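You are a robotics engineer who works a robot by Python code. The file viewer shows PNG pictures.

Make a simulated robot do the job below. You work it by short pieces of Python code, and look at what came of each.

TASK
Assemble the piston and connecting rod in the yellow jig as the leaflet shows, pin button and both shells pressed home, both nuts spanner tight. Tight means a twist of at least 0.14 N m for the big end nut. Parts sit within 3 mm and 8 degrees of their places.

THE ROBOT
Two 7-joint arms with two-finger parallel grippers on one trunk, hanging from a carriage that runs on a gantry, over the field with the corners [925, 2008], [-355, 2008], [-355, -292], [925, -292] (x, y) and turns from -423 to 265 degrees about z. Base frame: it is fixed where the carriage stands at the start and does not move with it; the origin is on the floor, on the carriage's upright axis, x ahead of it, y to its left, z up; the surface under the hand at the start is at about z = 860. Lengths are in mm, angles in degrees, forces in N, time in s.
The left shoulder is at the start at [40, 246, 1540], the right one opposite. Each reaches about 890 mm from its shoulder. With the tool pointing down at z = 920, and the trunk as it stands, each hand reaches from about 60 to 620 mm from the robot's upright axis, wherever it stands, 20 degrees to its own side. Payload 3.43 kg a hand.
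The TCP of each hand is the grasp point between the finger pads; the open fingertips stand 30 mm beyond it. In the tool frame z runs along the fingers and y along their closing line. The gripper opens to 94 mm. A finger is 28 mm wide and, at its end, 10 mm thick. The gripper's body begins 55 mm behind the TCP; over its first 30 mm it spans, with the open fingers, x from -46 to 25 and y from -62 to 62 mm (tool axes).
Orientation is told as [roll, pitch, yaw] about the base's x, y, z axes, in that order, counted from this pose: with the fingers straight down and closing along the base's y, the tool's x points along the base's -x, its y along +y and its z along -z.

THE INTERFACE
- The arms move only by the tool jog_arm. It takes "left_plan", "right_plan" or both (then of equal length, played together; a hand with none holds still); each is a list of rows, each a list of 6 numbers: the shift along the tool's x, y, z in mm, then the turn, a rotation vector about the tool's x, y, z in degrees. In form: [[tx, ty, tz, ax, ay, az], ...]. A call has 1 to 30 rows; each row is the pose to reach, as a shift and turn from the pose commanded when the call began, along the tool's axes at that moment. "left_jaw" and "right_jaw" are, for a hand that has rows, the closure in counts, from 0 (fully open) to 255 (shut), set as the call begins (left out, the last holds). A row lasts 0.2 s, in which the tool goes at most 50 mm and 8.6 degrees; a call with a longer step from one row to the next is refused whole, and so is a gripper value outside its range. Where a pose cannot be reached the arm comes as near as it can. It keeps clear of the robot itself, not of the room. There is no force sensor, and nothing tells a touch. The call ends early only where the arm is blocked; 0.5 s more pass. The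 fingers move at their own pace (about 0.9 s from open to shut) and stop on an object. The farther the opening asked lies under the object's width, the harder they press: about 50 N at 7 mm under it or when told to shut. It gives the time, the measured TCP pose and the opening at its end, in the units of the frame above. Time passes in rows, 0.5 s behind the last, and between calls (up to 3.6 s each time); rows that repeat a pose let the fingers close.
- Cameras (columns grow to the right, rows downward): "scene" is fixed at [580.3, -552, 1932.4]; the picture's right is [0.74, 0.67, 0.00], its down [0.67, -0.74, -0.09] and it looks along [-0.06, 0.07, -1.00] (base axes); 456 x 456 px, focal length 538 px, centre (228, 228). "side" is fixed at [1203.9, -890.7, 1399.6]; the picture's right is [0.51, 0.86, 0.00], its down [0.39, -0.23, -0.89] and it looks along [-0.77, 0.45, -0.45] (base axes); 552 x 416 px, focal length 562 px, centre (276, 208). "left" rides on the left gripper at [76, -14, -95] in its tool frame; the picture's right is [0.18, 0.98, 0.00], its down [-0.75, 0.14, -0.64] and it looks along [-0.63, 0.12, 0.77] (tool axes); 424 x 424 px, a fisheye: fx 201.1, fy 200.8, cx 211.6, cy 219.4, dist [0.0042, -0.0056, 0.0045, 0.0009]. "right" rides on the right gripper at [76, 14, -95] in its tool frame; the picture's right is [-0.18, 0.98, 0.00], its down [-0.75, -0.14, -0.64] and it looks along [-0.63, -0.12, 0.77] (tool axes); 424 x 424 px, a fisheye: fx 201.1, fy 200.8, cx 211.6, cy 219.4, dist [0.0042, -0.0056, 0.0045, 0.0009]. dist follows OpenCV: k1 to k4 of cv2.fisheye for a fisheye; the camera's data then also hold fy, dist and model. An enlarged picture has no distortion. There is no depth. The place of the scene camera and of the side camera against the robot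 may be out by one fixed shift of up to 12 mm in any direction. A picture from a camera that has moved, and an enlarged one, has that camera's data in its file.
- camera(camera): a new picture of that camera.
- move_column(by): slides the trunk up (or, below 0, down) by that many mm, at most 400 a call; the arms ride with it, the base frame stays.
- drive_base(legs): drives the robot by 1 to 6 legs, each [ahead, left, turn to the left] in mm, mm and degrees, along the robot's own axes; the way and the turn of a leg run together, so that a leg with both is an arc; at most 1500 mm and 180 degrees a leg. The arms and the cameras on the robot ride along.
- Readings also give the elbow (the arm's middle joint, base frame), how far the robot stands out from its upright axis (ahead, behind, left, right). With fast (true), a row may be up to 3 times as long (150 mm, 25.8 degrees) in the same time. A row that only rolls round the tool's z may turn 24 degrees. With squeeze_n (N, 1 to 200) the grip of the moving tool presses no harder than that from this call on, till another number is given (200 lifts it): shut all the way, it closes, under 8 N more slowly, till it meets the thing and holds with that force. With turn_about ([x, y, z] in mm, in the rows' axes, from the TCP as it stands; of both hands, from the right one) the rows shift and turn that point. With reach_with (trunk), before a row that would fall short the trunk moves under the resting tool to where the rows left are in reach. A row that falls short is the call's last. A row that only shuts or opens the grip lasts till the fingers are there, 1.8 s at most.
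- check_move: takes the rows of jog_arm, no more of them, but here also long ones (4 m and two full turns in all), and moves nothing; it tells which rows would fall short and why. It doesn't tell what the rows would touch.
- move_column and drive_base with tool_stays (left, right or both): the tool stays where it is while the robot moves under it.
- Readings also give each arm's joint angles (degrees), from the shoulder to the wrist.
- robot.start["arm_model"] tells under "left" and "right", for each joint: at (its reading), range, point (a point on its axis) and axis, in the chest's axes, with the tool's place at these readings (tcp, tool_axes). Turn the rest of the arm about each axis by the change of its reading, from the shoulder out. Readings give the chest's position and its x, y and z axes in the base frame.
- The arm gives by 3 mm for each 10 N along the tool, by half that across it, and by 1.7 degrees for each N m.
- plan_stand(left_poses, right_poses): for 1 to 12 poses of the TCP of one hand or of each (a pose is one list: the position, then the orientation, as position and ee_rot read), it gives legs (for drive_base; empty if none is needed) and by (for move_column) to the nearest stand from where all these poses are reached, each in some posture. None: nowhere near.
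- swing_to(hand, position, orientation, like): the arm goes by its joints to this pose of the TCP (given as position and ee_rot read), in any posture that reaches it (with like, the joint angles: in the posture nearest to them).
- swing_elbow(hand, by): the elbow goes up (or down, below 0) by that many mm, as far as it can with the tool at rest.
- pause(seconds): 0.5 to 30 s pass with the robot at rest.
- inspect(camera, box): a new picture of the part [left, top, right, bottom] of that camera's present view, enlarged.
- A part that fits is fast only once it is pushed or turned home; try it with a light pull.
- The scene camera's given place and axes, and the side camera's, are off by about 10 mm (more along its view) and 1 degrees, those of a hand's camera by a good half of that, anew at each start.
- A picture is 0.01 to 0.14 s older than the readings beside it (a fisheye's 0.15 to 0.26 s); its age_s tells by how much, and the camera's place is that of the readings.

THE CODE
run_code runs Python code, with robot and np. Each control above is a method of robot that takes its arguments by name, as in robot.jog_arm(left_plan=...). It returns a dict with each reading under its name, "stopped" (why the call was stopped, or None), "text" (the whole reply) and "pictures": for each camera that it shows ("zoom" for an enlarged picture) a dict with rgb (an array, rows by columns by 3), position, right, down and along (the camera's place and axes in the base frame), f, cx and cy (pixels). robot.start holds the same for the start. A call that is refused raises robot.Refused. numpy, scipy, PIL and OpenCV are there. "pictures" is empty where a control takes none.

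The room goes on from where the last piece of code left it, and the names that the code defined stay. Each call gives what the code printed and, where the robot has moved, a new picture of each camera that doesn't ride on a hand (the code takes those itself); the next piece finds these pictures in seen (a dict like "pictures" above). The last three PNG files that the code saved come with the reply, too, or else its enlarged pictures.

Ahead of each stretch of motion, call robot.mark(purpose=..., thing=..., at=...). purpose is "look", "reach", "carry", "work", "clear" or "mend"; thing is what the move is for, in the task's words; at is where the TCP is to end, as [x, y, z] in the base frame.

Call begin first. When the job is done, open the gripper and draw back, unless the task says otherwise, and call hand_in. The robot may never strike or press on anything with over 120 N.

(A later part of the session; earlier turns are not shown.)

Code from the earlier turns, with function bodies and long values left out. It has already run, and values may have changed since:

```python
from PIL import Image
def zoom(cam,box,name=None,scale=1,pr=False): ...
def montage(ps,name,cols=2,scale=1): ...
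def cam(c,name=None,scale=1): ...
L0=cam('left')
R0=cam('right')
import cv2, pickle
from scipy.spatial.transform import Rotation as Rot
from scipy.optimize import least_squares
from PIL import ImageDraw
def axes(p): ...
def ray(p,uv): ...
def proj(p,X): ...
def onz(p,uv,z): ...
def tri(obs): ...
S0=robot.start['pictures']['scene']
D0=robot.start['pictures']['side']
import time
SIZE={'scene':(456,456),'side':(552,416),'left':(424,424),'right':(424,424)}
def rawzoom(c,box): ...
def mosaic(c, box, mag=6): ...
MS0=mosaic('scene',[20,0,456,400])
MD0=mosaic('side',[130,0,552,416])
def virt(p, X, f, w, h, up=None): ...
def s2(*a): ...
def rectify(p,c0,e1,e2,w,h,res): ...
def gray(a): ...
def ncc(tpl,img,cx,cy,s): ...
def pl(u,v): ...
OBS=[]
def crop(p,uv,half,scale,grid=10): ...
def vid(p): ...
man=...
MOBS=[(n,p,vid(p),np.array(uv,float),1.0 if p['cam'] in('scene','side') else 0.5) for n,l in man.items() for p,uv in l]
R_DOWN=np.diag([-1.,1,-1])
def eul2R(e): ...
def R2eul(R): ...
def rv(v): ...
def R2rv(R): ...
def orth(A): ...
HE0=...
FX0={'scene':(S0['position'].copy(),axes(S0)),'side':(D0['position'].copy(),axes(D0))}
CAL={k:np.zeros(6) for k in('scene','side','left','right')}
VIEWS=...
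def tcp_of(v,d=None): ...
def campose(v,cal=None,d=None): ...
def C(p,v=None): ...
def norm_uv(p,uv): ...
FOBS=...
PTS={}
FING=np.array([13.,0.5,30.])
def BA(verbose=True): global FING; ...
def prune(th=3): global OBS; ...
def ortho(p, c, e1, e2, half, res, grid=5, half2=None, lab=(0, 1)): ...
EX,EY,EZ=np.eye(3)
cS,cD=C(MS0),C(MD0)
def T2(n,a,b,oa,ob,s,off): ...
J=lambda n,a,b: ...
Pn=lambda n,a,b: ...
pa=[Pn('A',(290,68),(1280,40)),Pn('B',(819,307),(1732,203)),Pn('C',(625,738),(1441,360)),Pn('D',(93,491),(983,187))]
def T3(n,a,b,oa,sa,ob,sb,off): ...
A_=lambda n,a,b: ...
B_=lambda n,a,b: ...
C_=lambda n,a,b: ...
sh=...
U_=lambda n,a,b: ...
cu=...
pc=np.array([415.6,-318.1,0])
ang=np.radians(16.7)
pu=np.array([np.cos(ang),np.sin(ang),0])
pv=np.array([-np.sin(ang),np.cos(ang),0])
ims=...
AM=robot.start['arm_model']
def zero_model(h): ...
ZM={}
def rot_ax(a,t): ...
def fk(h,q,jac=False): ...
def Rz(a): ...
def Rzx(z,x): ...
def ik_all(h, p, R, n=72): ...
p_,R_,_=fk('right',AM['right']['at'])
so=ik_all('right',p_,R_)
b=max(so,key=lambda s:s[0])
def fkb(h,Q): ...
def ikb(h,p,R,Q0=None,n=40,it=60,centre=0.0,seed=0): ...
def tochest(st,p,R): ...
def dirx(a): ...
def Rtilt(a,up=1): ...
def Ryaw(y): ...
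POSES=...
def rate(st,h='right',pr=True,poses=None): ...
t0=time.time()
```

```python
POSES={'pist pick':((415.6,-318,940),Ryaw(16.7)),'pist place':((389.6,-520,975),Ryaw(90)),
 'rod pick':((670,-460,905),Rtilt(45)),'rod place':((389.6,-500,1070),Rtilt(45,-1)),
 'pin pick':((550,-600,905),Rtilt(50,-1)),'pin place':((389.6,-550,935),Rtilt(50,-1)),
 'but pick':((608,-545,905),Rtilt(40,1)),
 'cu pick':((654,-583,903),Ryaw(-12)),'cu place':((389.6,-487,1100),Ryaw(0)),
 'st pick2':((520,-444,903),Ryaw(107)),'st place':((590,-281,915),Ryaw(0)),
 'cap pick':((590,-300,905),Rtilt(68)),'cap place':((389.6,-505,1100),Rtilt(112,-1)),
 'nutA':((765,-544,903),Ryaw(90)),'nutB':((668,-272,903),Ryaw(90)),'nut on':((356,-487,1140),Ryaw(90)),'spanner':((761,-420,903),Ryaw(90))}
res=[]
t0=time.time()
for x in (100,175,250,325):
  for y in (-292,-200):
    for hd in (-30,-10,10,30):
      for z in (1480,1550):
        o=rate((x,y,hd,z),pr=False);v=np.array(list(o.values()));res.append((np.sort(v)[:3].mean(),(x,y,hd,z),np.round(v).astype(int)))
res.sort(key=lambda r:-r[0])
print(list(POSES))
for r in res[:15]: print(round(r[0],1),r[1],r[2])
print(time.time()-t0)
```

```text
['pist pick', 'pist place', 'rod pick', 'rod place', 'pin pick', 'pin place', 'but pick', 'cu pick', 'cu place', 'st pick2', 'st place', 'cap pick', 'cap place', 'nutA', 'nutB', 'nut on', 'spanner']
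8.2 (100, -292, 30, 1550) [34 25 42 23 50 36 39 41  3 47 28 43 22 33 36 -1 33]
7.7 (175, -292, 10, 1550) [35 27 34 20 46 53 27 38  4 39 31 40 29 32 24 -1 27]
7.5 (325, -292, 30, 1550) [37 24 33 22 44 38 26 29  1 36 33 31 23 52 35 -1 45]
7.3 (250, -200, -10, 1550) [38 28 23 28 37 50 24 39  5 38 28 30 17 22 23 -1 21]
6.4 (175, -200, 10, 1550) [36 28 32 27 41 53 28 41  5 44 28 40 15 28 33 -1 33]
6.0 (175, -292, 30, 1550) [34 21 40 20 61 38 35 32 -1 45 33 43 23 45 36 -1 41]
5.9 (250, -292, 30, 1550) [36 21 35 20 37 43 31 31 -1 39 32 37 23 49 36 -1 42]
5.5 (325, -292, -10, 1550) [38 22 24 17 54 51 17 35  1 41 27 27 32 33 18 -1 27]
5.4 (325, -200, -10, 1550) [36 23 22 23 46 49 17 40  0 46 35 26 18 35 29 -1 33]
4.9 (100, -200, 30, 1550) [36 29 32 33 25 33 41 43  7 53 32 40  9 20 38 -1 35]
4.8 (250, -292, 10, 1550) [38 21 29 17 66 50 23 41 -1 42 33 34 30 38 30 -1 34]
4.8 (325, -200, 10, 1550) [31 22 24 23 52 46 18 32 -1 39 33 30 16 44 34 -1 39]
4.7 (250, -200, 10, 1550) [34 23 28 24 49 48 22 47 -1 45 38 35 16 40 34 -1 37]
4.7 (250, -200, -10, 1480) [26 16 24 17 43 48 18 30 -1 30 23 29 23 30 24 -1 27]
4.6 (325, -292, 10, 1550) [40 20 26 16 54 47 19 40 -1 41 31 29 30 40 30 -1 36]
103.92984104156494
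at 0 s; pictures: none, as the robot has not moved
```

```python
res=[]
t0=time.time()
for x in (50,125,200,275):
  for y in (-292,-220):
    for hd in (0,15,30):
      for z in (1610,):
        o=rate((x,y,hd,z),pr=False);v=np.array(list(o.values()));res.append((np.sort(v)[:3].mean(),(x,y,hd,z),np.round(v).astype(int)))
res.sort(key=lambda r:-r[0])
print(list(POSES))
for r in res[:24]: print(round(r[0],1),r[1],r[2])
print(time.time()-t0)
```

```text
['pist pick', 'pist place', 'rod pick', 'rod place', 'pin pick', 'pin place', 'but pick', 'cu pick', 'cu place', 'st pick2', 'st place', 'cap pick', 'cap place', 'nutA', 'nutB', 'nut on', 'spanner']
11.7 (200, -292, 15, 1610) [42 35 35 29 41 53 31 46 12 49 36 20 21 26 25  3 21]
10.8 (275, -292, 15, 1610) [50 32 33 28 49 57 27 44  9 54 40 39 21 46 33  3 42]
10.5 (275, -292, 0, 1610) [44 34 29 29 47 60 24 44 13 49 27 25 24 29 16  3 21]
10.0 (275, -292, 30, 1610) [47 33 37 32 45 33 33 43  9 51 39 39 17 52 44  4 48]
8.9 (275, -220, 0, 1610) [49 35 28 33 32 55 28 46 10 52 38 27 14 28 28  2 27]
8.5 (200, -292, 30, 1610) [49 33 43 31 45 47 38 43  8 56 37 36 17 43 42  1 42]
8.3 (200, -220, 15, 1610) [47 36 26 35 18 52 33 49 11 51 38 21 11 17 37  2 27]
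7.7 (275, -220, 30, 1610) [42 36 39 38 37 18 37 40 11 51 36 41  7 57 47  6 50]
7.3 (275, -220, 15, 1610) [45 34 33 33 37 51 29 44  8 54 40 38 12 46 42  1 44]
6.3 (200, -220, 30, 1610) [44 35 38 38 22 42 41 41 10 54 41 34  7 40 45  2 45]
-1.0 (50, -292, 0, 1610) [31 37 -1 49 -1 52 -1 -1 20 28 -1 -1 15 -1 -1 22 -1]
-1.0 (50, -292, 15, 1610) [39 46 -1 43 -1 61 -1 -1 19 43 -1 -1 17 -1 -1 15 -1]
-1.0 (50, -292, 30, 1610) [39 41 -1 38 -1 49 -1 29 18 50 37 -1 14 -1 -1  9 -1]
-1.0 (50, -220, 0, 1610) [37 40 -1 54 -1 43 -1 -1 25 31 -1 -1  4 -1 -1 22 -1]
-1.0 (50, -220, 15, 1610) [42 48 -1 46 -1 47 -1 -1 25 46 26 -1  7 -1 -1 15 -1]
-1.0 (50, -220, 30, 1610) [44 44 -1 44 -1 46 -1 -1 19 52 42 -1  4 -1 -1 10 -1]
-1.0 (125, -292, 0, 1610) [35 41 -1 41 -1 51 -1 -1 20 40 -1 -1 20 -1 -1 14 -1]
-1.0 (125, -292, 15, 1610) [36 40 -1 34  8 57 28 37 17 46 28 -1 19 -1 -1  8 -1]
-1.0 (125, -292, 30, 1610) [41 36 21 33 28 55 40 43 12 51 41 -1 16 -1 31  3 -1]
-1.0 (125, -220, 0, 1610) [39 46 -1 44 -1 47 -1 -1 24 42 19 -1 10 -1 -1 14 -1]
-1.0 (125, -220, 15, 1610) [41 41 -1 39 -1 53 -1 34 17 49 37 -1 10 -1 14  7 -1]
-1.0 (125, -220, 30, 1610) [43 38 -1 40 -1 38 25 44 13 57 42 -1  6 -1 40  4 -1]
-1.0 (200, -292, 0, 1610) [39 39 -1 33 28 58 27 39 16 44 20 -1 22 -1 -1  7 -1]
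-1.0 (200, -220, 0, 1610) [40 40 -1 38 -1 52 20 37 16 46 31 -1 13 -1 13  6 -1]
32.551825523376465
at 0 s; pictures: none, as the robot has not moved
```

```python
from scipy.spatial.transform import Slerp
CMD={'right':[np.array([348.6,-404.8,1228.8]),R_DOWN.copy()],'left':[np.array([320.6,-10.0,1137.2]),R_DOWN.copy()]}
LAST=dict(robot.start);LOG=[]
def traj(wps,h='right',v=42,w=7.6,blend=1.2,ease=1.0,start=None,about=None):
    # wps: (p,R[,v[,w]]); returns list of absolute poses, one per row; 'about' = tool-frame point that follows straight lines
    p0,R0=start or CMD[h];ab=np.zeros(3) if about is None else np.array(about,float)
    Ps=[p0+R0@ab];Rs=[R0];T=[0.]
    for wp in wps:
        R=Rs[-1] if wp[1] is None else wp[1];p=np.array(wp[0],float)+R@ab;vv=wp[2] if len(wp)>2 else v;ww=wp[3] if len(wp)>3 else w
        d=max(np.linalg.norm(p-Ps[-1]),np.linalg.norm(p-R@ab-Ps[-1]+Rs[-1]@ab));a=np.linalg.norm(R2rv(Rs[-1].T@R))
        T.append(T[-1]+max(d/vv,a/ww,0.05));Ps.append(p);Rs.append(R)
    T=np.array(T);Ps=np.array(Ps);sl=Slerp(T,Rot.from_matrix(np.array(Rs)))
    width=max(blend,1e-3);n=int(np.ceil(T[-1]+width-1e-6));out=[]
    for k in range(1,n+1):
        tc=-width/2+(T[-1]+width)*k/n;ts=np.clip(tc+np.linspace(-width/2,width/2,21),0,T[-1])
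        p=np.stack([np.interp(ts,T,Ps[:,i]) for i in range(3)],1).mean(0);R=sl(ts).mean().as_matrix();out.append((p-R@ab,R))
    return out
def rows_of(poses,h='right',start=None):
    p0,R0=start or CMD[h];return [[float(x) for x in np.concatenate([R0.T@(p-p0),R2rv(R0.T@R)])] for p,R in poses]
def check(poses,h='right'):
    if len(poses)>30: poses=[poses[i] for i in np.round(np.linspace(0,len(poses)-1,30)).astype(int)]
    r=robot.check_move(**{h+'_plan':rows_of(poses,h)});print(r['text'])
    return r
def fk_read(r,h='right'):
    p,R,_=fk(h,r[h+'_joint angles']);A=orth(np.array(r['chest axes']).T);return np.array(r['chest position'])+A@p,A@R
def report(r,h='right'):
    global LAST
    LAST=r;p=np.array(r[h+'_position']);R=eul2R(r[h+'_ee_rot']);pf,Rf=fk_read(r,h)
    LOG.append((h,CMD[h][0].copy(),CMD[h][1].copy(),p,R,pf,Rf,{k:v for k,v in r.items() if k not in('pictures','text')}))
    print('t',r['clock'],'stop',r['stopped'],'cmd',CMD[h][0],'read-cmd',p-CMD[h][0],'fk-cmd',pf-CMD[h][0],'rot',R2rv(R@CMD[h][1].T),'gap',r[h+'_finger_gap'])
    print('   q',r[h+'_joint angles'],'elbow',r[h+'_elbow'],'chest',r['chest position'])
def jawc(mm): return int(round(np.clip((94-mm)/94*255,0,255)))
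def play(poses,h='right',gap=None,squeeze=None,quiet=False,**kw):
    nch=int(np.ceil(len(poses)/30));sz=int(np.ceil(len(poses)/nch))
    for i in range(0,len(poses),sz):
        ch=poses[i:i+sz];a={h+'_plan':rows_of(ch,h)};a.update(kw)
        if gap is not None and i==0: a[h+'_jaw']=jawc(gap)
        if squeeze is not None and i==0: a['squeeze_n']=squeeze
        r=robot.jog_arm(**a);CMD[h]=[ch[-1][0].copy(),ch[-1][1].copy()]
        if r['stopped'] or 'short' in r['text']: print('!!',r['text']);report(r,h);raise RuntimeError('stopped')
    if quiet:
        global LAST;LAST=r
    else: report(r,h)
    return r
def go(wps,h='right',gap=None,squeeze=None,quiet=False,**kw): return play(traj(wps,h,**kw),h,gap,squeeze,quiet)
def grip(gap,squeeze=None,h='right',quiet=False): return play([tuple(CMD[h])],h,gap,squeeze,quiet)
Rp=Ryaw(16.7);Rj=Ryaw(90)
tr=traj([((415.6,-318.1,1000),Rp),((415.6,-318.1,938),Rp),((420,-322,985),Rp),((482,-400,990),Ryaw(45)),((480,-505,985),Ryaw(75)),((440,-548,980),Rj),((389.6,-545,976),Rj),((389.6,-487,974),Rj),((389.6,-487,960),Rj)])
print(len(tr));r=check(tr);print({k:v for k,v in r.items() if k not in('text','pictures')})
```

```text
23
right hand would fall short: row 5, 6, 7, 8, 9, 10, 11, 12, 13, 14, 15, 16, 17, 18, 19, 20, 21, 22, 23 (row 5: joint 1, 2 at its end (1 is at the shoulder); short by 31.0 mm and 2.0 degrees; another posture of the arm reaches the last pose; with reach_with the robot looks for a place from which the rows are in reach)
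{'stopped': None, 'right hand would fall short': 'row 5, 6, 7, 8, 9, 10, 11, 12, 13, 14, 15, 16, 17, 18, 19, 20, 21, 22, 23 (row 5: joint 1, 2 at its end (1 is at the shoulder); short by 31.0 mm and 2.0 degrees; another posture of the arm reaches the last pose; with reach_with the robot looks for a place from which the rows are in reach)'}
at 0 s; pictures: scene, side
```

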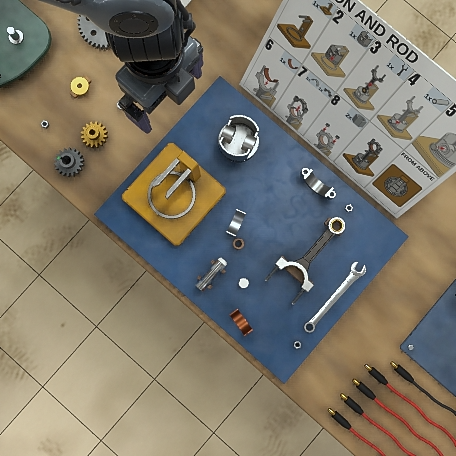

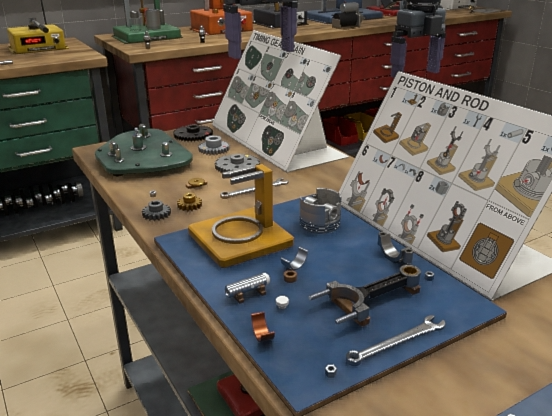

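```python
ST=(0,0,0,1540)
def sols(st,p,R,h='right',n=60,centre=0.0):
    Q,m,P=ikb(h,*tochest(st,p,R),n=n,centre=centre)
    E=P[:,3]@Rz(st[2]).T+[st[0],st[1],st[3]];o=np.argsort(E[:,2]);last=None
    for i in o:
        if last is None or np.abs(Q[i]-last).max()>8: print(np.round(Q[i]).astype(int),'m',round(m[i]),'elbow',np.round(E[i]).astype(int));last=Q[i]
    return Q,m,E
for p,R in(((415.6,-318.1,1020),Rp),((389.6,-545,976),Rj)):
    print(p);sols(ST,p,R)
def jpath(st,q0,q1,h='right'):
    Q=np.linspace(q0,q1,9);p,R,P,A=fkb(h,Q);Rc=Rz(st[2]);o=np.array([st[0],st[1],st[3]])
    for i in range(9): print(np.round(Rc@p[i]+o),'z',(Rc@R[i])[:,2],'elbow',np.round(Rc@P[i,3]+o))
```

```text
(415.6, -318.1, 1020)
[ -2  -1  12  98  -4 -96 -25] m 19 elbow [  60 -248 1200]
[ -2   2   6  98  16 -97 -39] m 18 elbow [  60 -259 1201]
[   5   10  -11   91   72 -101  -78] m 12 elbow [  98 -298 1209]
[   7   13  -16   88   84 -104  -86] m 0 elbow [ 113 -312 1214]
[ 24  43 -37  88 -84 -42  94] m 0 elbow [ 169 -463 1312]
[ 31  47 -50  89 -78 -35  97] m 6 elbow [ 184 -479 1338]
[ 49  52 -79  92 -67 -24 105] m 17 elbow [ 219 -496 1394]
[ 55  53 -88  92 -64 -21 107] m 20 elbow [ 230 -497 1410]
[  71   51 -111   94  -55  -14  114] m 29 elbow [ 260 -491 1452]
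[  78   48 -122   95  -49  -11  118] m 25 elbow [ 276 -482 1474]
[  84   46 -132   95  -44   -8  121] m 15 elbow [ 290 -472 1492]
[  89   42 -141   96  -38   -6  126] m 6 elbow [ 306 -456 1511]
(389.6, -545, 976)
[   9    9   42   75  -17  -87 -116] m 28 elbow [ 113 -320 1216]
[  13    7   37   73   33  -86 -160] m 12 elbow [ 137 -304 1219]
[  15    7   36   70   44  -85 -170] m 2 elbow [ 150 -303 1223]
[ 20   6  39  66  60 -80 172] m 0 elbow [ 178 -300 1233]
[ 24   5  43  64  66 -76 163] m 9 elbow [ 195 -297 1242]
[  9  23  34  63 -67 -75 -62] m 17 elbow [ 114 -396 1244]
[ 33   2  57  61  74 -63 145] m 10 elbow [ 238 -287 1266]
[ 39   1  68  60  74 -53 137] m 10 elbow [ 263 -282 1286]
[ 10  46  -6  61 -72 -40 -29] m 12 elbow [ 114 -489 1313]
[ 16  54 -25  63 -68 -28 -20] m 16 elbow [ 124 -513 1346]
[ 58   2 101  64  66 -25 116] m 18 elbow [ 321 -290 1354]
[ 24  60 -45  65 -62 -18 -12] m 22 elbow [ 137 -527 1374]
[ 66   5 116  66  59 -13 107] m 25 elbow [ 340 -306 1390]
[ 37  63 -69  67 -56  -9  -4] m 28 elbow [ 155 -536 1405]
[ 48  65 -87  69 -51  -4   2] m 33 elbow [ 170 -539 1425]
[  58   64 -104   70  -46    1    8] m 38 elbow [ 185 -538 1442]
[  70   62 -124   72  -38    5   15] m 23 elbow [ 205 -533 1462]
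[ 81  18 146  72  37   6  82] m 1 elbow [ 349 -369 1466]
[  75   61 -132   72  -35    7   19] m 15 elbow [ 215 -530 1471]
[  82   57 -147   73  -27   10   26] m 0 elbow [ 235 -519 1486]
at 0 s; pictures: none, as the robot has not moved
```

```python
qA=ikb('right',*tochest(ST,(415.6,-318.1,1020),Rp),Q0=[60,52,-95,93,-60,-18,110])[0][0];print(qA)
jpath(ST,AM['right']['at'],qA)
qB=ikb('right',*tochest(ST,(415.6,-318.1,1020),Rp),Q0=[40,50,-65,90,-72,-29,101])[0][0];print(qB)
jpath(ST,AM['right']['at'],qB)
```

```text
[ 60.47  52.58 -95.52  92.77 -61.05 -18.78 109.5 ]
[ 349. -405. 1229.] z [ 0. -0. -1.] elbow [ 144. -560. 1621.]
[ 340. -452. 1211.] z [ 0.03  0.01 -1.  ] elbow [ 104. -575. 1598.]
[ 329. -473. 1179.] z [ 0.04  0.05 -1.  ] elbow [  77. -584. 1562.]
[ 323. -468. 1139.] z [ 0.04  0.1  -0.99] elbow [  68. -585. 1519.]
[ 325. -442. 1098.] z [ 0.03  0.15 -0.99] elbow [  77. -578. 1477.]
[ 337. -403. 1062.] z [ 0.    0.18 -0.98] elbow [ 103. -566. 1441.]
[ 355. -362. 1037.] z [-0.02  0.17 -0.98] elbow [ 142. -547. 1418.]
[ 381. -331. 1022.] z [-0.03  0.12 -0.99] elbow [ 190. -524. 1412.]
[ 416. -318. 1020.] z [ 0.  0. -1.] elbow [ 239. -496. 1424.]
[ 40.    50.82 -64.95  90.4  -72.53 -29.06 101.38]
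[ 349. -405. 1229.] z [ 0. -0. -1.] elbow [ 144. -560. 1621.]
[ 347. -454. 1215.] z [ 0.04 -0.01 -1.  ] elbow [ 107. -575. 1596.]
[ 340. -483. 1189.] z [ 0.06 -0.01 -1.  ] elbow [  80. -583. 1560.]
[ 334. -490. 1153.] z [ 0.06  0.01 -1.  ] elbow [  67. -585. 1517.]
[ 335. -477. 1114.] z [ 0.05  0.04 -1.  ] elbow [  69. -579. 1473.]
[ 344. -447. 1076.] z [ 0.02  0.07 -1.  ] elbow [  86. -566. 1432.]
[ 361. -405. 1047.] z [ 0.    0.08 -1.  ] elbow [ 116. -546. 1399.]
[ 385. -360. 1027.] z [-0.01  0.06 -1.  ] elbow [ 156. -521. 1376.]
[ 416. -318. 1020.] z [ 0.  0. -1.] elbow [ 202. -491. 1368.]
at 0 s; pictures: none, as the robot has not moved
```

```python
def swing(p,R,like,h='right'):
    r=robot.swing_to(hand=h,position=[float(x) for x in p],orientation=[float(x) for x in R2eul(R)],like=[float(x) for x in like])
    CMD[h]=[np.array(p,float),R.copy()];print(r['text'][:300]);report(r,h);return r
pA=(415.6,-318.1,1080)
qA=ikb('right',*tochest(ST,pA,Rp),Q0=[60,58,-95,100,-62,-18,110])[0][0];print(qA)
jpath(ST,AM['right']['at'],qA)
robot.mark(purpose='reach',thing='piston',at=[415.6,-318.1,938])
r=swing(pA,Rp,qA)
p=cam('right','a.png',2);print({k:v for k,v in p.items() if k!='rgb'})
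```

```text
[ 65.31  56.45 -92.58 100.88 -69.24 -17.46 114.82]
[ 349. -405. 1229.] z [ 0. -0. -1.] elbow [ 144. -560. 1621.]
[ 339. -448. 1217.] z [ 0.03  0.   -1.  ] elbow [ 105. -575. 1601.]
[ 328. -467. 1193.] z [ 0.04  0.03 -1.  ] elbow [  78. -583. 1569.]
[ 323. -461. 1161.] z [ 0.03  0.08 -1.  ] elbow [  69. -585. 1529.]
[ 327. -436. 1128.] z [ 0.02  0.13 -0.99] elbow [  77. -581. 1490.]
[ 340. -399. 1102.] z [ 0.    0.17 -0.99] elbow [ 102. -570. 1458.]
[ 360. -361. 1084.] z [-0.02  0.16 -0.99] elbow [ 141. -555. 1438.]
[ 385. -331. 1076.] z [-0.02  0.11 -0.99] elbow [ 186. -535. 1435.]
[ 416. -318. 1080.] z [-0. -0. -1.] elbow [ 233. -511. 1450.]
clock: 4.3
left_position: [321.1, -11.0, 1137.1]
left_ee_rot: [0.0, 0.1, 0.1]
left_finger_gap: 94.0
left_joint angles: [1.1, -0.8, -42.5, 113.6, 0.3, -114.9, 42.3]
left_elbow: [68.8, 218.5, 1201.8]
right_position: [414.9, -317.6, 1079.1]
right_ee_rot: [0.0, 0.0, 16.8]
right_finger_gap: 93.8
right_jo
t 4.3 stop None cmd [ 415.6 -318.1 1080. ] read-cmd [-0.7  0.5 -0.9] fk-cmd [-0.15  0.11  0.51] rot [0.  0.  0.1] gap 93.8
   q [64.3, 56.4, -91.5, 100.6, -69.4, -17.9, 114.3] elbow [231.5, -511.6, 1449.6] chest [-0.3, 0.2, 1542.3]
{'position': array([ 338.1, -327.5, 1174. ]), 'right': array([-0.11,  0.99,  0.  ]), 'down': array([0.76, 0.08, 0.64]), 'along': array([ 0.64,  0.07, -0.77]), 'f': 201.1, 'cx': 211.6, 'cy': 219.4, 'fy': 200.8, 'dist': array([ 0.  , -0.01,  0.  ,  0.  ]), 'model': 'fisheye', 'age_s': 0.193}
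at 4 s; pictures: scene, side, a.png
```

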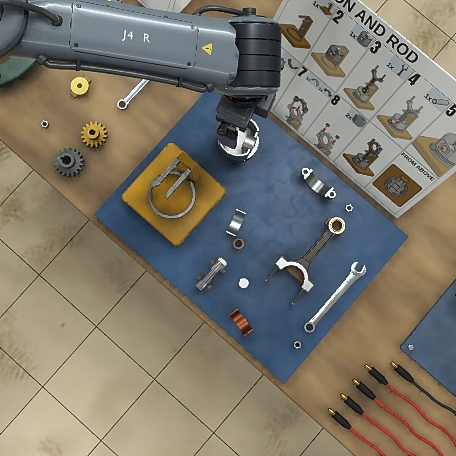

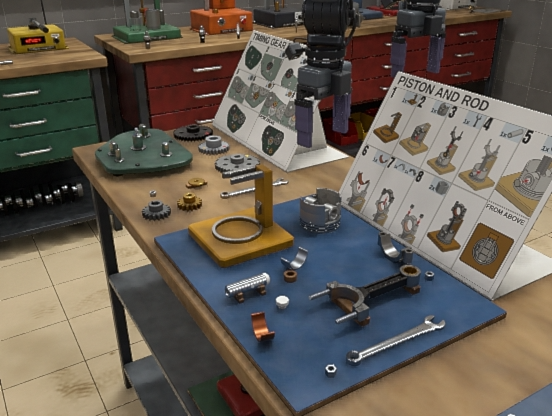

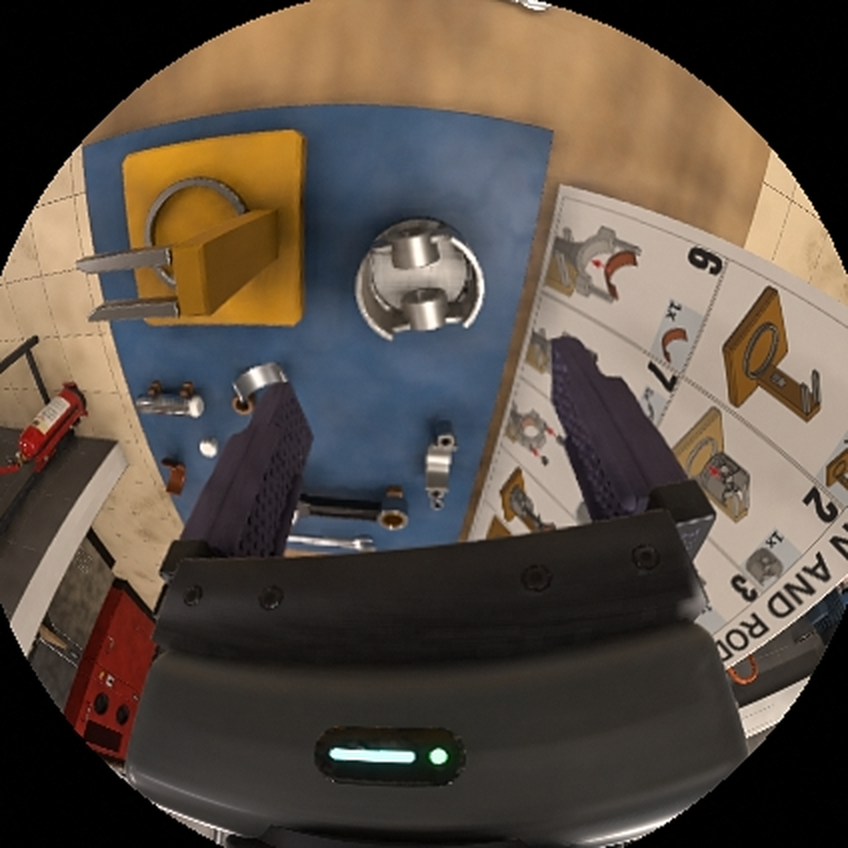

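```python
CURV={'right':'r0','left':'l0'};BASEPIC={'scene':S0,'side':D0,'right':R0,'left':L0}
def newview(h='right',wc=0.6,pic=None):
    p=pic or cam(h);n=h[0]+str(len([v for v in VIEWS if v[0]==h[0]]))
    pr=np.array(LAST[h+'_position']);Rr=eul2R(LAST[h+'_ee_rot'])
    Rc=axes(p)@HE0[h][1].T;pc=p['position']-Rc@HE0[h][0]
    pos=wc*CMD[h][0]+(1-wc)*(pr+pc)/2;R=Rot.from_matrix(np.array([Rr,Rc,CMD[h][1]])).mean(weights=[1,1,2*wc/(1-wc+1e-6)]).as_matrix()
    VIEWS[n]=dict(hand=h,p=pos,R=R,sp=0.5,sr=0.1,d=np.zeros(6),gap=LAST[h+'_finger_gap']);CURV[h]=n
    p['vid']=n;p['cam']=h
    print(n,'cam-cmd',pc-CMD[h][0],R2rv(Rc@CMD[h][1].T),'read-cmd',pr-CMD[h][0],R2rv(Rr@CMD[h][1].T))
    return p
def look(c,X,size,raw=False):
    v=c if c in FX0 else CURV[c];b=C(BASEPIC[c],v);X=np.array(X,float);uv=proj(b,X)[0];W,H=SIZE[c]
    hw=max(size/2/np.linalg.norm(X-b['position'])*b['f'],min(W,H)/12);hx=hw*W/min(W,H);hy=hw*H/min(W,H)
    u=np.clip(uv[0],hx,W-hx);w=np.clip(uv[1],hy,H-hy)
    p=rawzoom(c,[u-hx,w-hy,u+hx,w+hy]);p['vid']=v
    return p if raw else C(p)
def draw(p,curves=(),pts=(),scale=2,col=(255,0,0)):
    im=Image.fromarray(p['rgb']);im=im.resize((int(im.width*scale),int(im.height*scale)),Image.BICUBIC);d=ImageDraw.Draw(im)
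    for c in curves:
        uv=proj(p,c)*scale-.5;d.line([tuple(x) for x in uv],fill=col,width=1)
    for X in pts:
        u,v=proj(p,X)[0]*scale-.5;d.ellipse([u-2,v-2,u+2,v+2],outline=(0,255,0))
    return im
def circ(c,a,r,t0=0,t1=360,n=60,e1=None):
    a=np.array(a,float);a/=np.linalg.norm(a)
    if e1 is None: e1=np.cross(a,[0,0,1.]) if abs(a[2])<.9 else np.array([1.,0,0])
    e1=np.array(e1,float);e1=e1-a*(a@e1);e1/=np.linalg.norm(e1);e2=np.cross(a,e1);t=np.radians(np.linspace(t0,t1,n))
    return np.array(c,float)+r*(np.cos(t)[:,None]*e1+np.sin(t)[:,None]*e2)
def seg(a,b,n=12): return np.linspace(np.array(a,float),np.array(b,float),n)
def tips(v,gap=None):
    p,R=tcp_of(v);g=VIEWS[v]['gap'] if gap is None else gap
    return [p+R@[sx*FING[0],sy*(g/2+FING[1]),FING[2]] for sx in(1,-1) for sy in(1,-1)]
def add_leaf(p):
    # match leaflet templates in picture p (corrected camera), using the scene view as the template
    P=np.array([PTS[n] for n in PTS if n.startswith('lf')]);c=P.mean(0);nn=np.linalg.svd(P-c)[2][2];nn*=-np.sign(nn[1]);a=EX-nn*nn[0];a/=np.linalg.norm(a);b=np.cross(a,nn);k=0
    for n in [n for n in PTS if n.startswith('lf')]:
        uv=proj(p,PTS[n])[0];H,W=p['rgb'].shape[:2]
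        if not(25<uv[0]<W-25 and 25<uv[1]<H-25): continue
        t=cv2.GaussianBlur(gray(rectify(C(MS0),PTS[n],a,b,41,41,.4)),(0,0),1);g=cv2.GaussianBlur(gray(rectify(p,PTS[n],a,b,71,71,.4)),(0,0),1)
        m=ncc(t,g,35,35,14)
        if m and m[2]>0.88 and g.std()>3:
            OBS.append((n,p,p['vid'],proj(p,PTS[n]+a*(m[0]-35)*.4+b*(m[1]-35)*.4)[0],0.5));k+=1
    print('leaf matches',k)
p=newview(pic=p)
for X in([390,-205,910],[440,-160,990],[380,-150,1010],[530,-205,910]): add_leaf(look('right',X,130))
V1=[look('right',X,s) for X,s in(([415.6,-318,900],120),([300,-240,868],60),([600,-500,880],200),([640,-300,890],150))]
T1=[look('side',CMD['right'][0]-[0,0,30],100),look('scene',CMD['right'][0]-[0,0,30],100)]
ims=[draw(V1[0],[circ((415.6,-318.1,930),EZ,40),circ((415.6,-318.1,869.2),EZ,40)],pa,scale=1.5)]+[draw(v,pts=[PTS[n] for n in man],scale=1.5) for v in V1[1:]]
montage(ims,'a.png')
montage([draw(t,pts=tips('r1')) for t in T1],'b.png')
```

```text
r1 cam-cmd [-0.54 -0.63 -0.85] [ 0.1  -0.1   0.12] read-cmd [-0.7  0.5 -0.9] [0.  0.  0.1]
leaf matches 7
leaf matches 10
leaf matches 14
leaf matches 4
at 4 s; pictures: a.png
```

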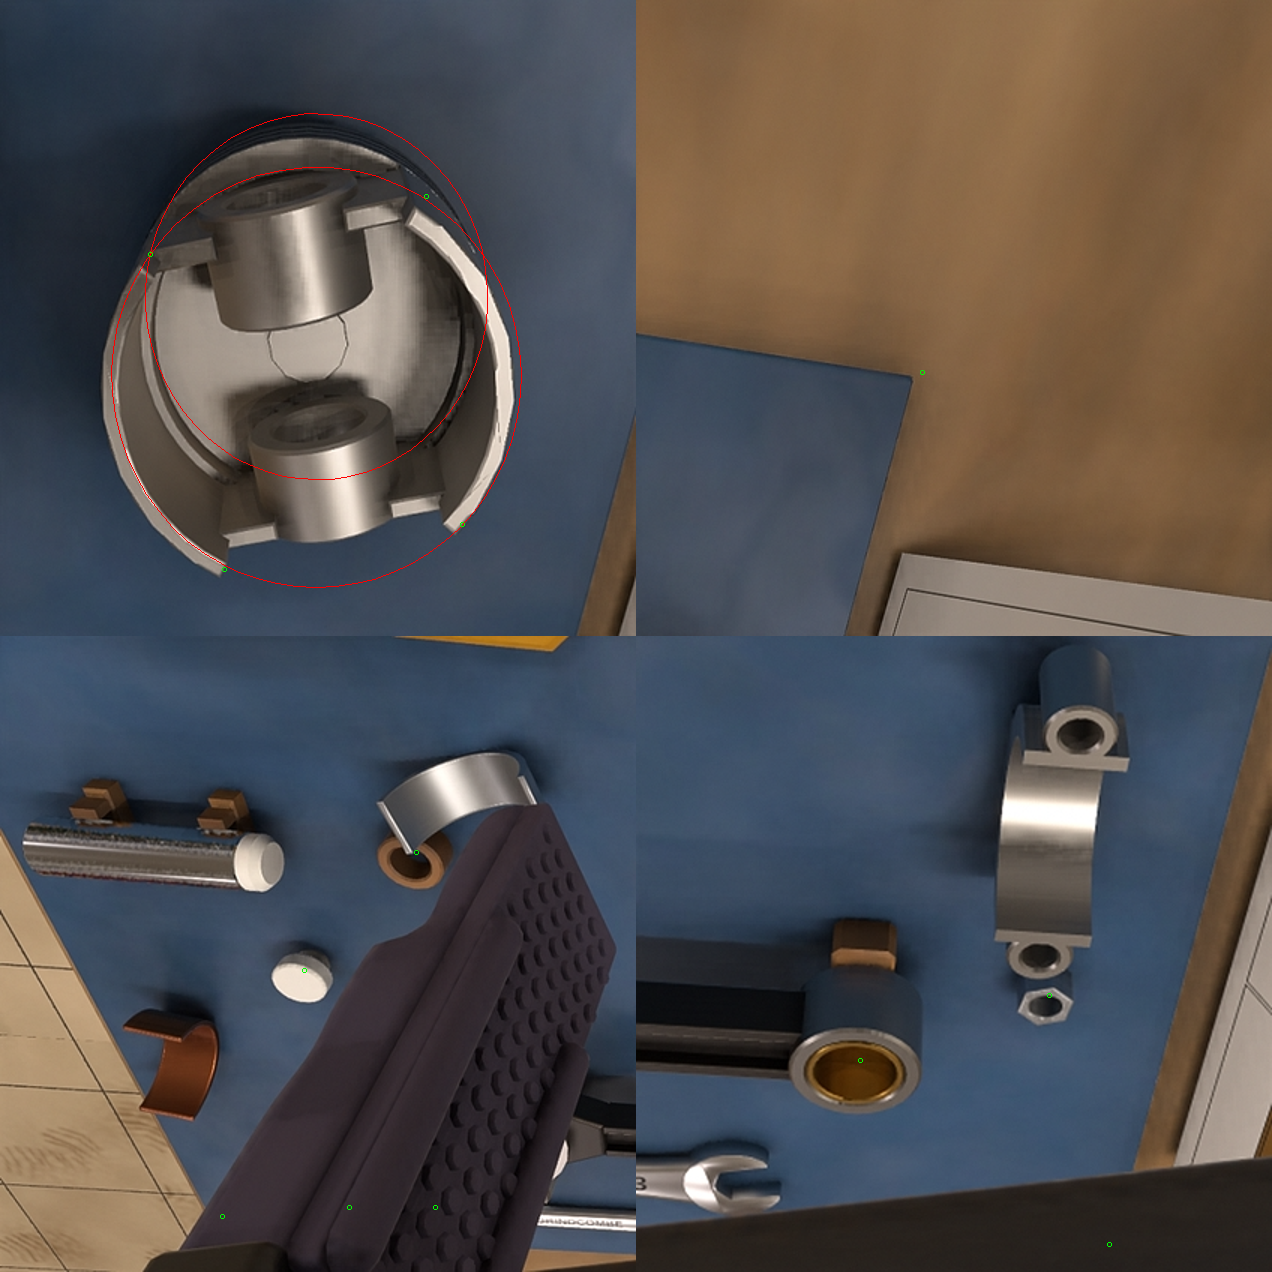

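```python
def addm(n,p,uv,scale=1,off=(0,0),s=0.7):
    MOBS.append((n,p,p.get('vid') or vid(p),(np.array(uv,float)-off+0.5)/scale,s))
addm('matFL',V1[1],(912,378.5),1.5,(636,0));addm('button',V1[2],(300,977),1.5,(0,636));addm('ring',V1[2],(414,860),1.5,(0,636))
addm('small',V1[3],(855,1070),1.5,(636,636));addm('nutB',V1[3],(1045,1005.5),1.5,(636,636))
addm('holeL',V1[3],(1080,733),1.5,(636,636));addm('holeR',V1[3],(1040,956.5),1.5,(636,636))
for n,a,b in(('holeR',(483,251),(1365,286)),('holeL',(167,-14),(1052,87))):
    MOBS.append((n,MS0,'scene',np.array([1630,1040])+np.array(a)/2,1.));MOBS.append((n,MD0,'side',np.array([1430,1360])+(np.array(b)-[880,0])/2,1.))
for n,a,b,c in(('pA',(290,68),(1280,40),(418,207)),('pB',(819,307),(1732,203),(456,531)),('pC',(625,738),(1441,360),(220,576)),('pD',(93,491),(983,187),(141,267))):
    MOBS.append((n,MS0,'scene',np.array([1162,680])+np.array(a)/3,1.));MOBS.append((n,MD0,'side',np.array([992,1115])+(np.array(b)-[900,0])/3,1.));addm(n,V1[0],c,1.5,s=1.5)
montage([draw(t,pts=tips('r1')) for t in T1],'b.png')
```

```text
at 4 s; pictures: none, as the robot has not moved
```

View /workdir/runs/start0/b.png

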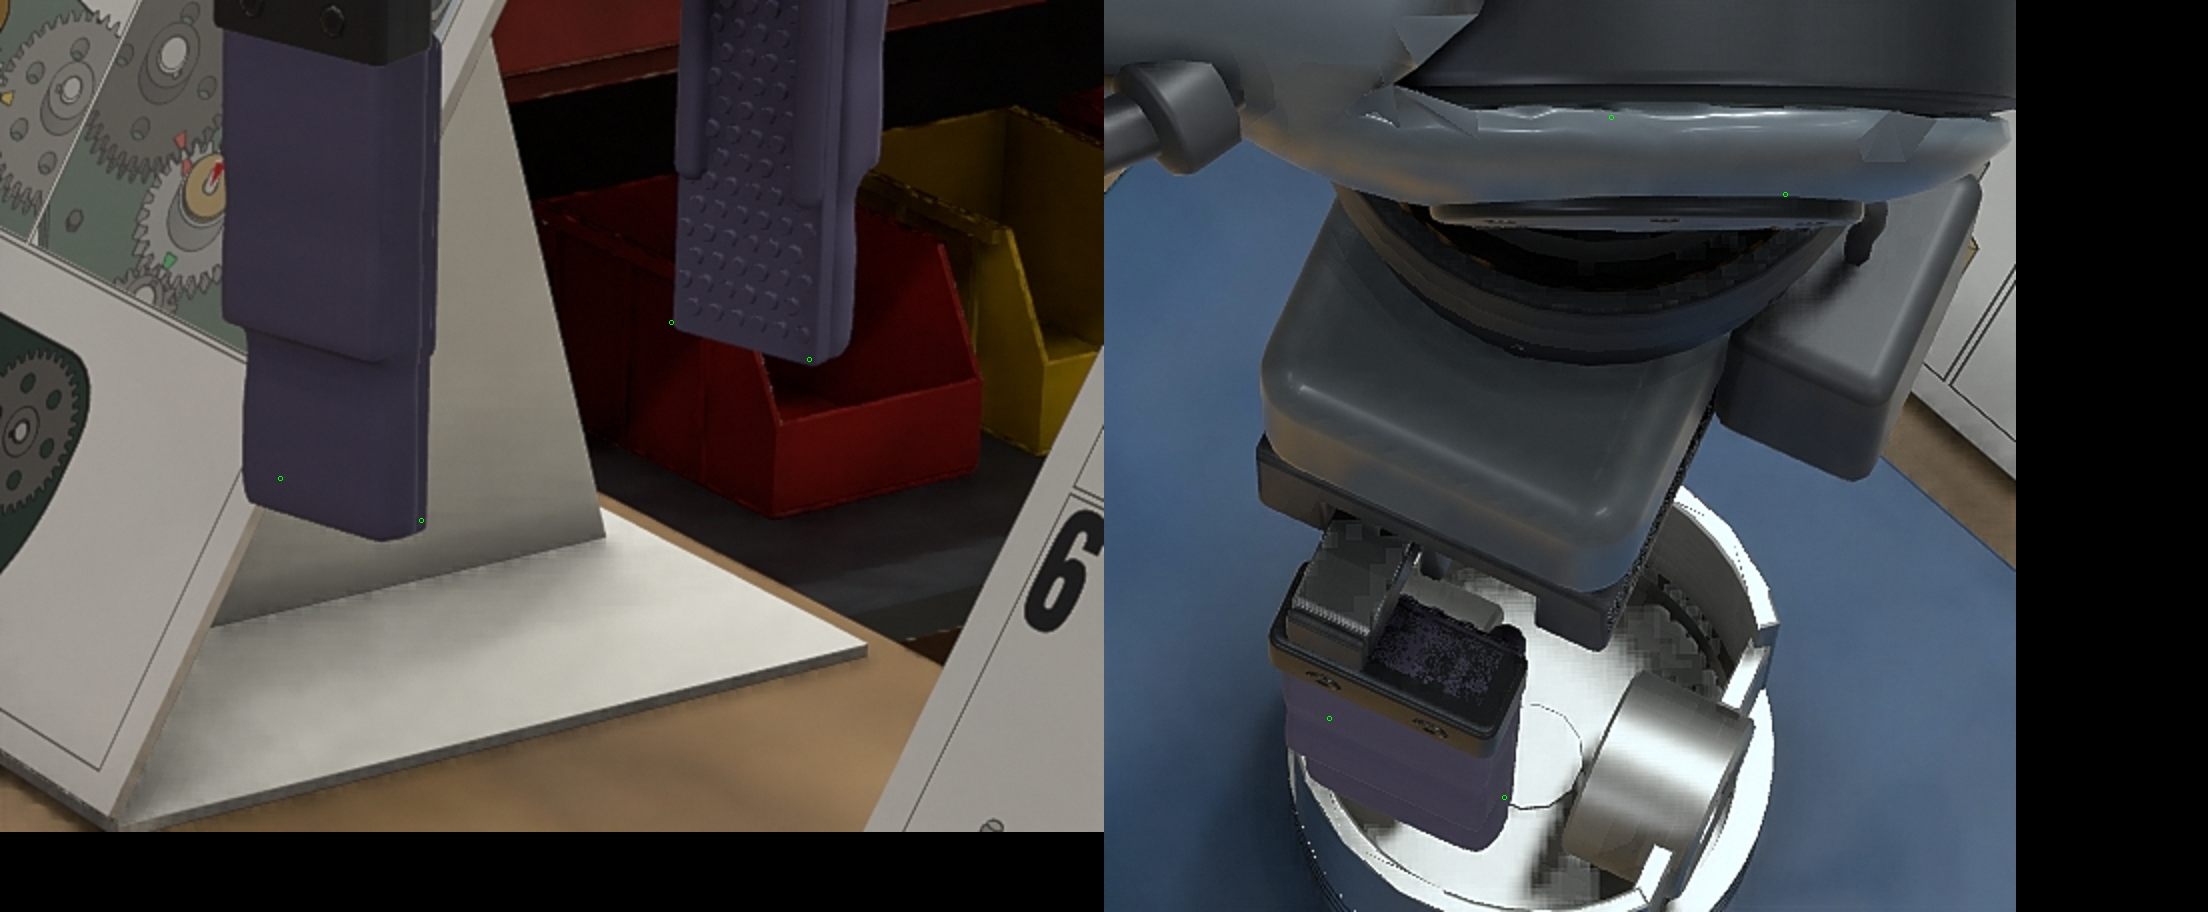

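```python
def montage(ps,name,cols=2,scale=1):
    ims=[Image.fromarray(p['rgb']) if isinstance(p,dict) else p for p in ps]
    w=max(i.width for i in ims);h=max(i.height for i in ims);cols=min(cols,len(ims));rows=(len(ims)+cols-1)//cols
    M=Image.new('RGB',(w*cols,h*rows))
    for k,i in enumerate(ims): M.paste(i,((k%cols)*w,(k//cols)*h))
    if scale!=1: M=M.resize((int(M.width*scale),int(M.height*scale)),Image.LANCZOS)
    if max(M.size)>2000: print('montage too large',M.size)
    M.save(name)
def addf(p,hv,sx,sy,uv,scale=1,off=(0,0),s=1.5): FOBS.append((p,p['vid'],hv,sx,sy,(np.array(uv,float)-off+.5)/scale,s))
addf(T1[0],'r1',1,1,(674,328),2);addf(T1[0],'r1',-1,1,(812,366),2,s=2);addf(T1[0],'r1',-1,-1,(426,528),2)
BA()
```

```text
scene [-1.98  6.5   5.31  0.56  0.03 -0.71] sd [1.24 1.31 2.41 0.07 0.06 0.11]
side [ 8.27 -1.64 -2.12 -0.34  0.14 -0.49] sd [2.89 1.97 1.61 0.06 0.06 0.11]
left [-0.6   2.94 -3.13 -0.06  0.46 -0.15] sd [0.67 0.49 0.78 0.15 0.19 0.13]
right [ 2.33  0.63  0.14 -0.13  0.46 -0.03] sd [0.37 0.32 0.5  0.08 0.08 0.12]
r0 [ 0.07 -0.34 -0.13 -0.06 -0.05  0.05]
l0 [ 0.27 -0.22  0.58 -0.    0.01  0.01]
r1 [-0.25  0.39 -0.32  0.13  0.21 -0.12]
fing [13.52  1.03 30.02] rms 0.3595088276389353 finger res [0.2  0.4  0.8  0.25 0.38 0.32 0.31 0.45 0.73 0.48 0.4  0.83 0.41 0.36 0.82 0.74 0.79]
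matNR [ 795.61 -617.91  869.05] [1.55 1.12 0.93]
matFR [ 795.95 -237.02  869.01] [1.2  1.1  0.92]
matNL [ 294.11 -616.8   869.  ] [0.92 1.06 0.91]
matFL [ 294.63 -236.37  868.94] [0.61 0.56 0.92]
button [ 607.93 -523.46  884.53] [0.99 0.82 0.89]
nutA [ 764.72 -544.54  880.42] [1.39 1.   0.95]
nutB [ 668.42 -273.77  880.85] [0.9  0.83 0.89]
ring [ 549.86 -472.03  882.12] [0.81 0.7  0.88]
small [ 670.12 -321.67  904.87] [0.93 0.79 0.84]
spring [ 760.38 -503.4   879.97] [1.33 0.96 0.94]
washer [  93.86 -441.93  871.48] [1.02 0.9  1.07]
gearY [ 183.91 -497.11  885.14] [0.85 0.88 0.99]
holeL [ 556.8  -281.82  904.94] [0.66 0.65 0.83]
holeR [ 623.92 -281.66  905.25] [0.8  0.75 0.84]
pA [ 378.92 -303.17  931.01] [0.5  0.49 0.82]
pB [ 438.19 -285.56  930.67] [0.51 0.53 0.81]
pC [ 453.34 -334.39  931.01] [0.54 0.53 0.8 ]
pD [ 393.66 -351.83  931.2 ] [0.52 0.5  0.81]
at 4 s; pictures: none, as the robot has not moved
```

```python
for v in VIEWS: VIEWS[v]['sp']=0.7;VIEWS[v]['sr']=0.2
BA()
from scipy.ndimage import map_coordinates, gaussian_filter
def edges(p,curve,search,pol=0,thr=3.0):
    if '_g' not in p: p['_g']=gaussian_filter(p['rgb'].astype(np.float32),(0.8,0.8,0))
    g=p['_g'];uv=proj(p,curve);t=np.gradient(uv,axis=0);t/=np.linalg.norm(t,axis=1)[:,None]+1e-9;nrm=np.stack([t[:,1],-t[:,0]],1)
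    s=np.arange(-search,search+.01,0.5);pr=0
    for dt in(-1.5,0,1.5):
        xy=uv[:,None]+nrm[:,None]*s[None,:,None]+t[:,None]*dt-0.5
        pr=pr+np.stack([map_coordinates(g[...,c],[xy[...,1],xy[...,0]],order=1,mode='nearest') for c in range(3)],-1)/3
    d=np.gradient(pr,0.5,axis=1);m=np.linalg.norm(d,axis=2)/np.sqrt(3)
    if pol: m=m*(np.sign(d.sum(2))==pol)
    mw=m*(1-0.5*(s/search)**2);i=mw[:,1:-1].argmax(1)+1;k=np.arange(len(uv))
    a,b,c=m[k,i-1],m[k,i],m[k,i+1];den=a-2*b+c;off=s[i]+np.clip(np.where(np.abs(den)>1e-6,0.25*(a-c)/np.where(np.abs(den)>1e-6,den,1),0),-.5,.5)
    H,W=g.shape[:2];ok=(b>thr)&(b>=a)&(b>=c)&(uv[:,0]>3)&(uv[:,0]<W-3)&(uv[:,1]>3)&(uv[:,1]<H-3)
    return uv+nrm*off[:,None],nrm,ok
def efit(model,x0,searches=(6,4,2.5),prior=None,thr=3.0):
    # model(x) -> list of (picture, curve[, polarity])
    x=np.array(x0,float);xp=x.copy()
    for s in searches:
        E=[edges(m[0],m[1],s,m[2] if len(m)>2 else 0,thr) for m in model(x)]
        def res(x):
            r=[((proj(m[0],m[1])-e[0])*e[1]).sum(1)[e[2]] for m,e in zip(model(x),E)]
            if prior is not None: r.append((x-xp)/np.array(prior))
            return np.concatenate(r)
        so=least_squares(res,x,loss='soft_l1',f_scale=0.5);x=so.x
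    r=res(x);sd=np.sqrt(np.diag(np.linalg.pinv(so.jac.T@so.jac)))
    print('fit',x,'sd',sd,'n',len(r),'med %.2f'%np.median(np.abs(r)))
    return x
def show(model,x,name,scale=2,pad=25,cols=2,maxw=950):
    ms=model(x);pics=[]
    for m in ms:
        if not any(m[0] is q for q in pics): pics.append(m[0])
    ims=[]
    for q in pics:
        cs=[m[1] for m in ms if m[0] is q];uv=proj(q,np.concatenate(cs));H,W=q['rgb'].shape[:2]
        l,t=np.maximum(uv.min(0)-pad,0).astype(int);r,b=np.minimum(uv.max(0)+pad,[W,H]).astype(int)
        z=dict(q);z.update(rgb=np.ascontiguousarray(q['rgb'][t:b,l:r]),cx=q['cx']-l,cy=q['cy']-t)
        ims.append(draw(z,cs,scale=min(maxw/max(r-l,b-t),5)))
    montage(ims,name,cols)
cS,cD=C(MS0),C(MD0)
def mjig(x):
    cx,cy,zt,ri,ro,fx,fz,fw,fo,a=x;c=(cx,cy,zt);o=[]
    for p in(cS,cD): o+=[(p,circ(c,EZ,ri,130,400)),(p,circ(c,EZ,ro,130,400))]
    for s in(-1,1):
        for w in(fw,fo):
            A=np.array([fx,cy,fz])+Rz(a)@[s*w,-5,0];B=np.array([fx,cy,fz])+Rz(a)@[s*w,46,0];o.append((cS,seg(A,B,20)))
            if s==1: o.append((cD,seg(A,B,20)))
    return o
xj=efit(mjig,[389.7,-487.4,898,41.5,46.5,390,1006.3,10.2,17.3,-0.1],searches=(4,3,2))
show(mjig,xj,'a.png')
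print([PTS[n] for n in('pA','pB','pC','pD')])
```

```text
scene [-1.58  6.84  5.99  0.55  0.04 -0.65] sd [1.33 1.42 2.63 0.07 0.07 0.13]
side [ 9.59 -1.18 -2.14 -0.34  0.15 -0.43] sd [3.21 2.31 1.7  0.06 0.06 0.13]
left [-0.51  2.85 -3.2  -0.09  0.44 -0.15] sd [0.76 0.68 0.83 0.21 0.25 0.17]
right [ 2.36  0.62 -0.01 -0.14  0.48 -0.04] sd [0.46 0.43 0.56 0.13 0.15 0.15]
r0 [ 0.01 -0.24 -0.14 -0.08 -0.06  0.09]
l0 [ 0.3  -0.3   0.66 -0.01  0.09  0.06]
r1 [-0.34  0.52 -0.53  0.14  0.21 -0.07]
fing [13.53  1.07 30.02] rms 0.34951031408768396 finger res [0.22 0.39 0.84 0.27 0.33 0.3  0.3  0.42 0.78 0.52 0.48 0.72 0.36 0.35 0.75 0.7  0.79]
matNR [ 796.15 -617.67  868.66] [1.74 1.32 1.04]
matFR [ 796.09 -236.43  868.61] [1.35 1.26 1.03]
matNL [ 294.11 -617.03  868.63] [1.05 1.19 1.02]
matFL [ 294.28 -236.25  868.56] [0.67 0.64 1.03]
button [ 608.18 -523.29  884.15] [1.13 0.96 1.01]
nutA [ 765.16 -544.25  880.04] [1.56 1.18 1.06]
nutB [ 668.46 -273.31  880.42] [1.02 0.96 1.  ]
ring [ 549.99 -471.88  881.75] [0.93 0.83 0.99]
small [ 670.22 -321.24  904.46] [1.05 0.92 0.95]
spring [ 760.77 -503.07  879.58] [1.49 1.13 1.05]
washer [  93.54 -442.21  871.22] [1.12 1.02 1.17]
gearY [ 183.72 -497.35  884.87] [0.95 1.   1.09]
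holeL [ 556.75 -281.47  904.56] [0.76 0.75 0.93]
holeR [ 623.93 -281.24  904.85] [0.91 0.87 0.94]
pA [ 378.73 -303.02  930.71] [0.58 0.57 0.92]
pB [ 438.04 -285.34  930.36] [0.59 0.62 0.91]
pC [ 453.25 -334.19  930.7 ] [0.62 0.62 0.9 ]
pD [ 393.53 -351.71  930.91] [0.59 0.59 0.91]
fit [ 389.5  -487.14  898.5    41.38   46.37  389.44 1005.96   10.24   17.41   -0.14] sd [0.05 0.05 0.06 0.05 0.04 0.07 0.09 0.06 0.05 0.15] n 299 med 0.10
[array([ 378.73, -303.02,  930.71]), array([ 438.04, -285.34,  930.36]), array([ 453.25, -334.19,  930.7 ]), array([ 393.53, -351.71,  930.91])]
at 4 s; pictures: a.png
```

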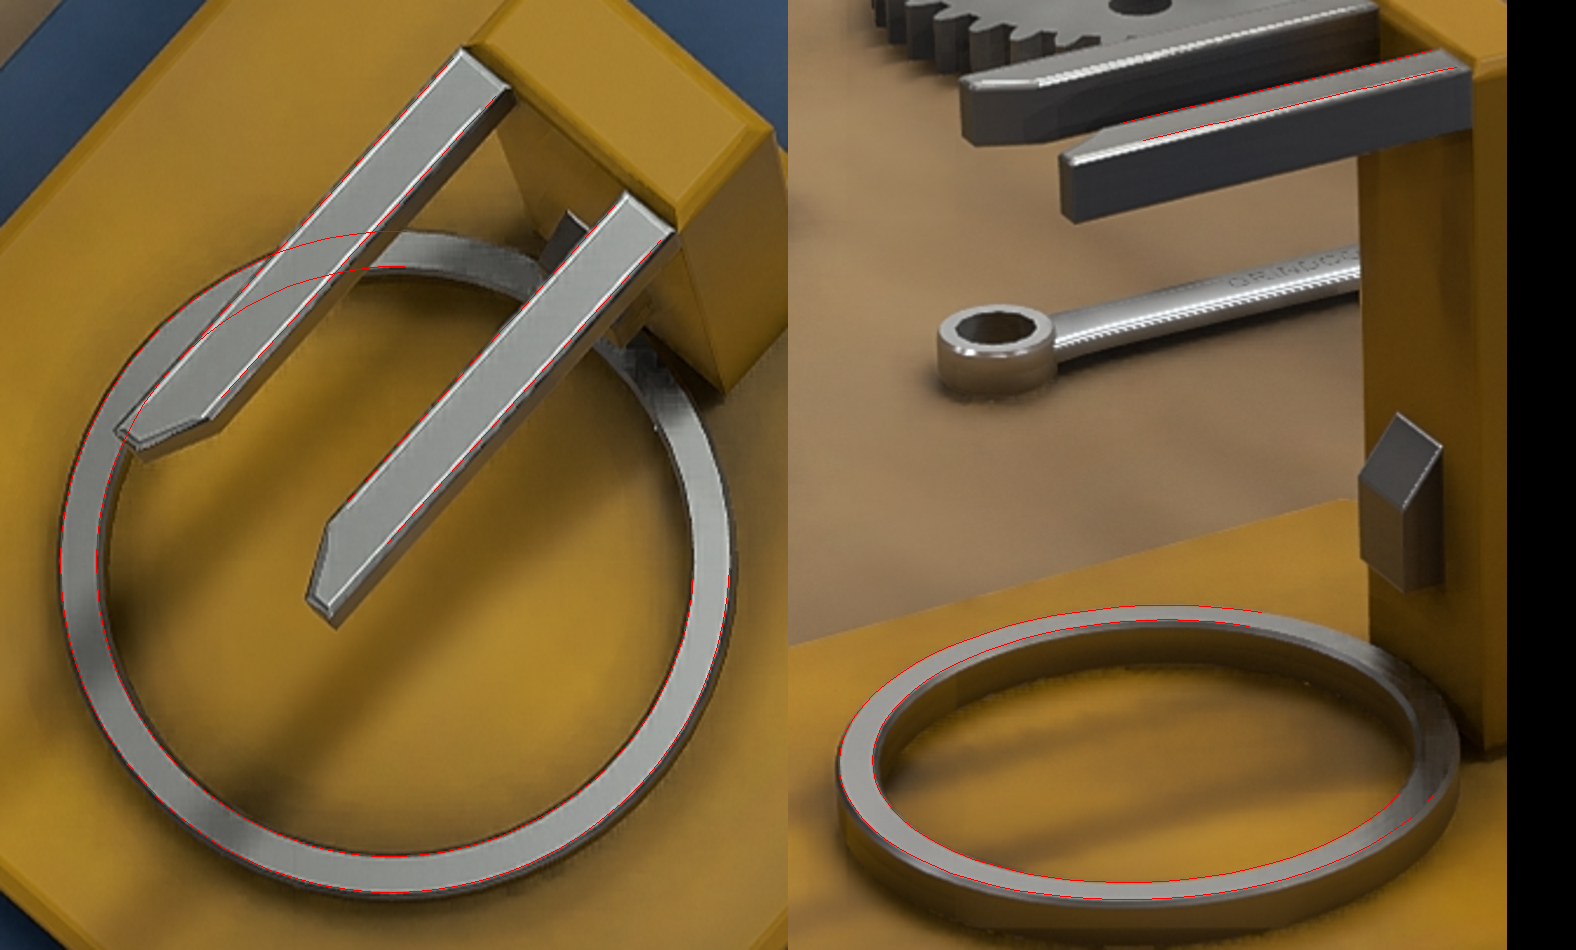

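```python
pickle.dump(dict(CAL=CAL,PTS=PTS,FING=FING),open('cal.pkl','wb'))
JX,JY=389.5,-487.15
Rp=Ryaw(16.5)
tr=traj([((416.1,-318.8,975),Rp),((416.1,-318.8,938.5),Rp,25)])
check(tr+traj([((420,-322,985),Rp),((482,-400,990),Ryaw(45)),((480,-505,985),Ryaw(75)),((440,-548,980),Rj),((389.6,-545,976),Rj),((389.6,-487,974),Rj),((389.6,-487,960),Rj)],start=tr[-1]))
play(tr);r=grip(0,50)
p=newview()
montage([draw(look('right',(416,-318.6,915),130),[circ((415.9,-318.6,930.7),EZ,40)],tips(CURV['right'])),draw(look('side',(416,-318.6,915),130),[circ((415.9,-318.6,930.7),EZ,40)],tips(CURV['right']))],'a.png',scale=0.85)
```

```text
every row is in reach
t 5.9 stop None cmd [ 416.1 -318.8  938.5] read-cmd [ 2.6 -1.4  1.8] fk-cmd [ 0.57 -1.03  3.02] rot [0.1  0.03 0.3 ] gap 93.8
   q [53.1, 45.8, -96.8, 78.6, -51.2, -17.8, 101.3] elbow [245.7, -468.9, 1381.2] chest [-0.3, 0.2, 1541.9]
t 7.1 stop None cmd [ 416.1 -318.8  938.5] read-cmd [ 2.9 -1.3  1.6] fk-cmd [1.12 0.3  2.94] rot [ 0.34 -0.11  0.  ] gap 79.5
   q [53.0, 45.7, -96.6, 78.5, -51.2, -17.7, 101.5] elbow [243.1, -466.3, 1379.9] chest [-0.3, 0.2, 1541.9]
r2 cam-cmd [ 0.84 -1.08  0.5 ] [ 0.22 -0.05 -0.08] read-cmd [ 2.9 -1.3  1.6] [ 0.34 -0.11  0.  ]
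at 7 s; pictures: scene, side, a.png
```

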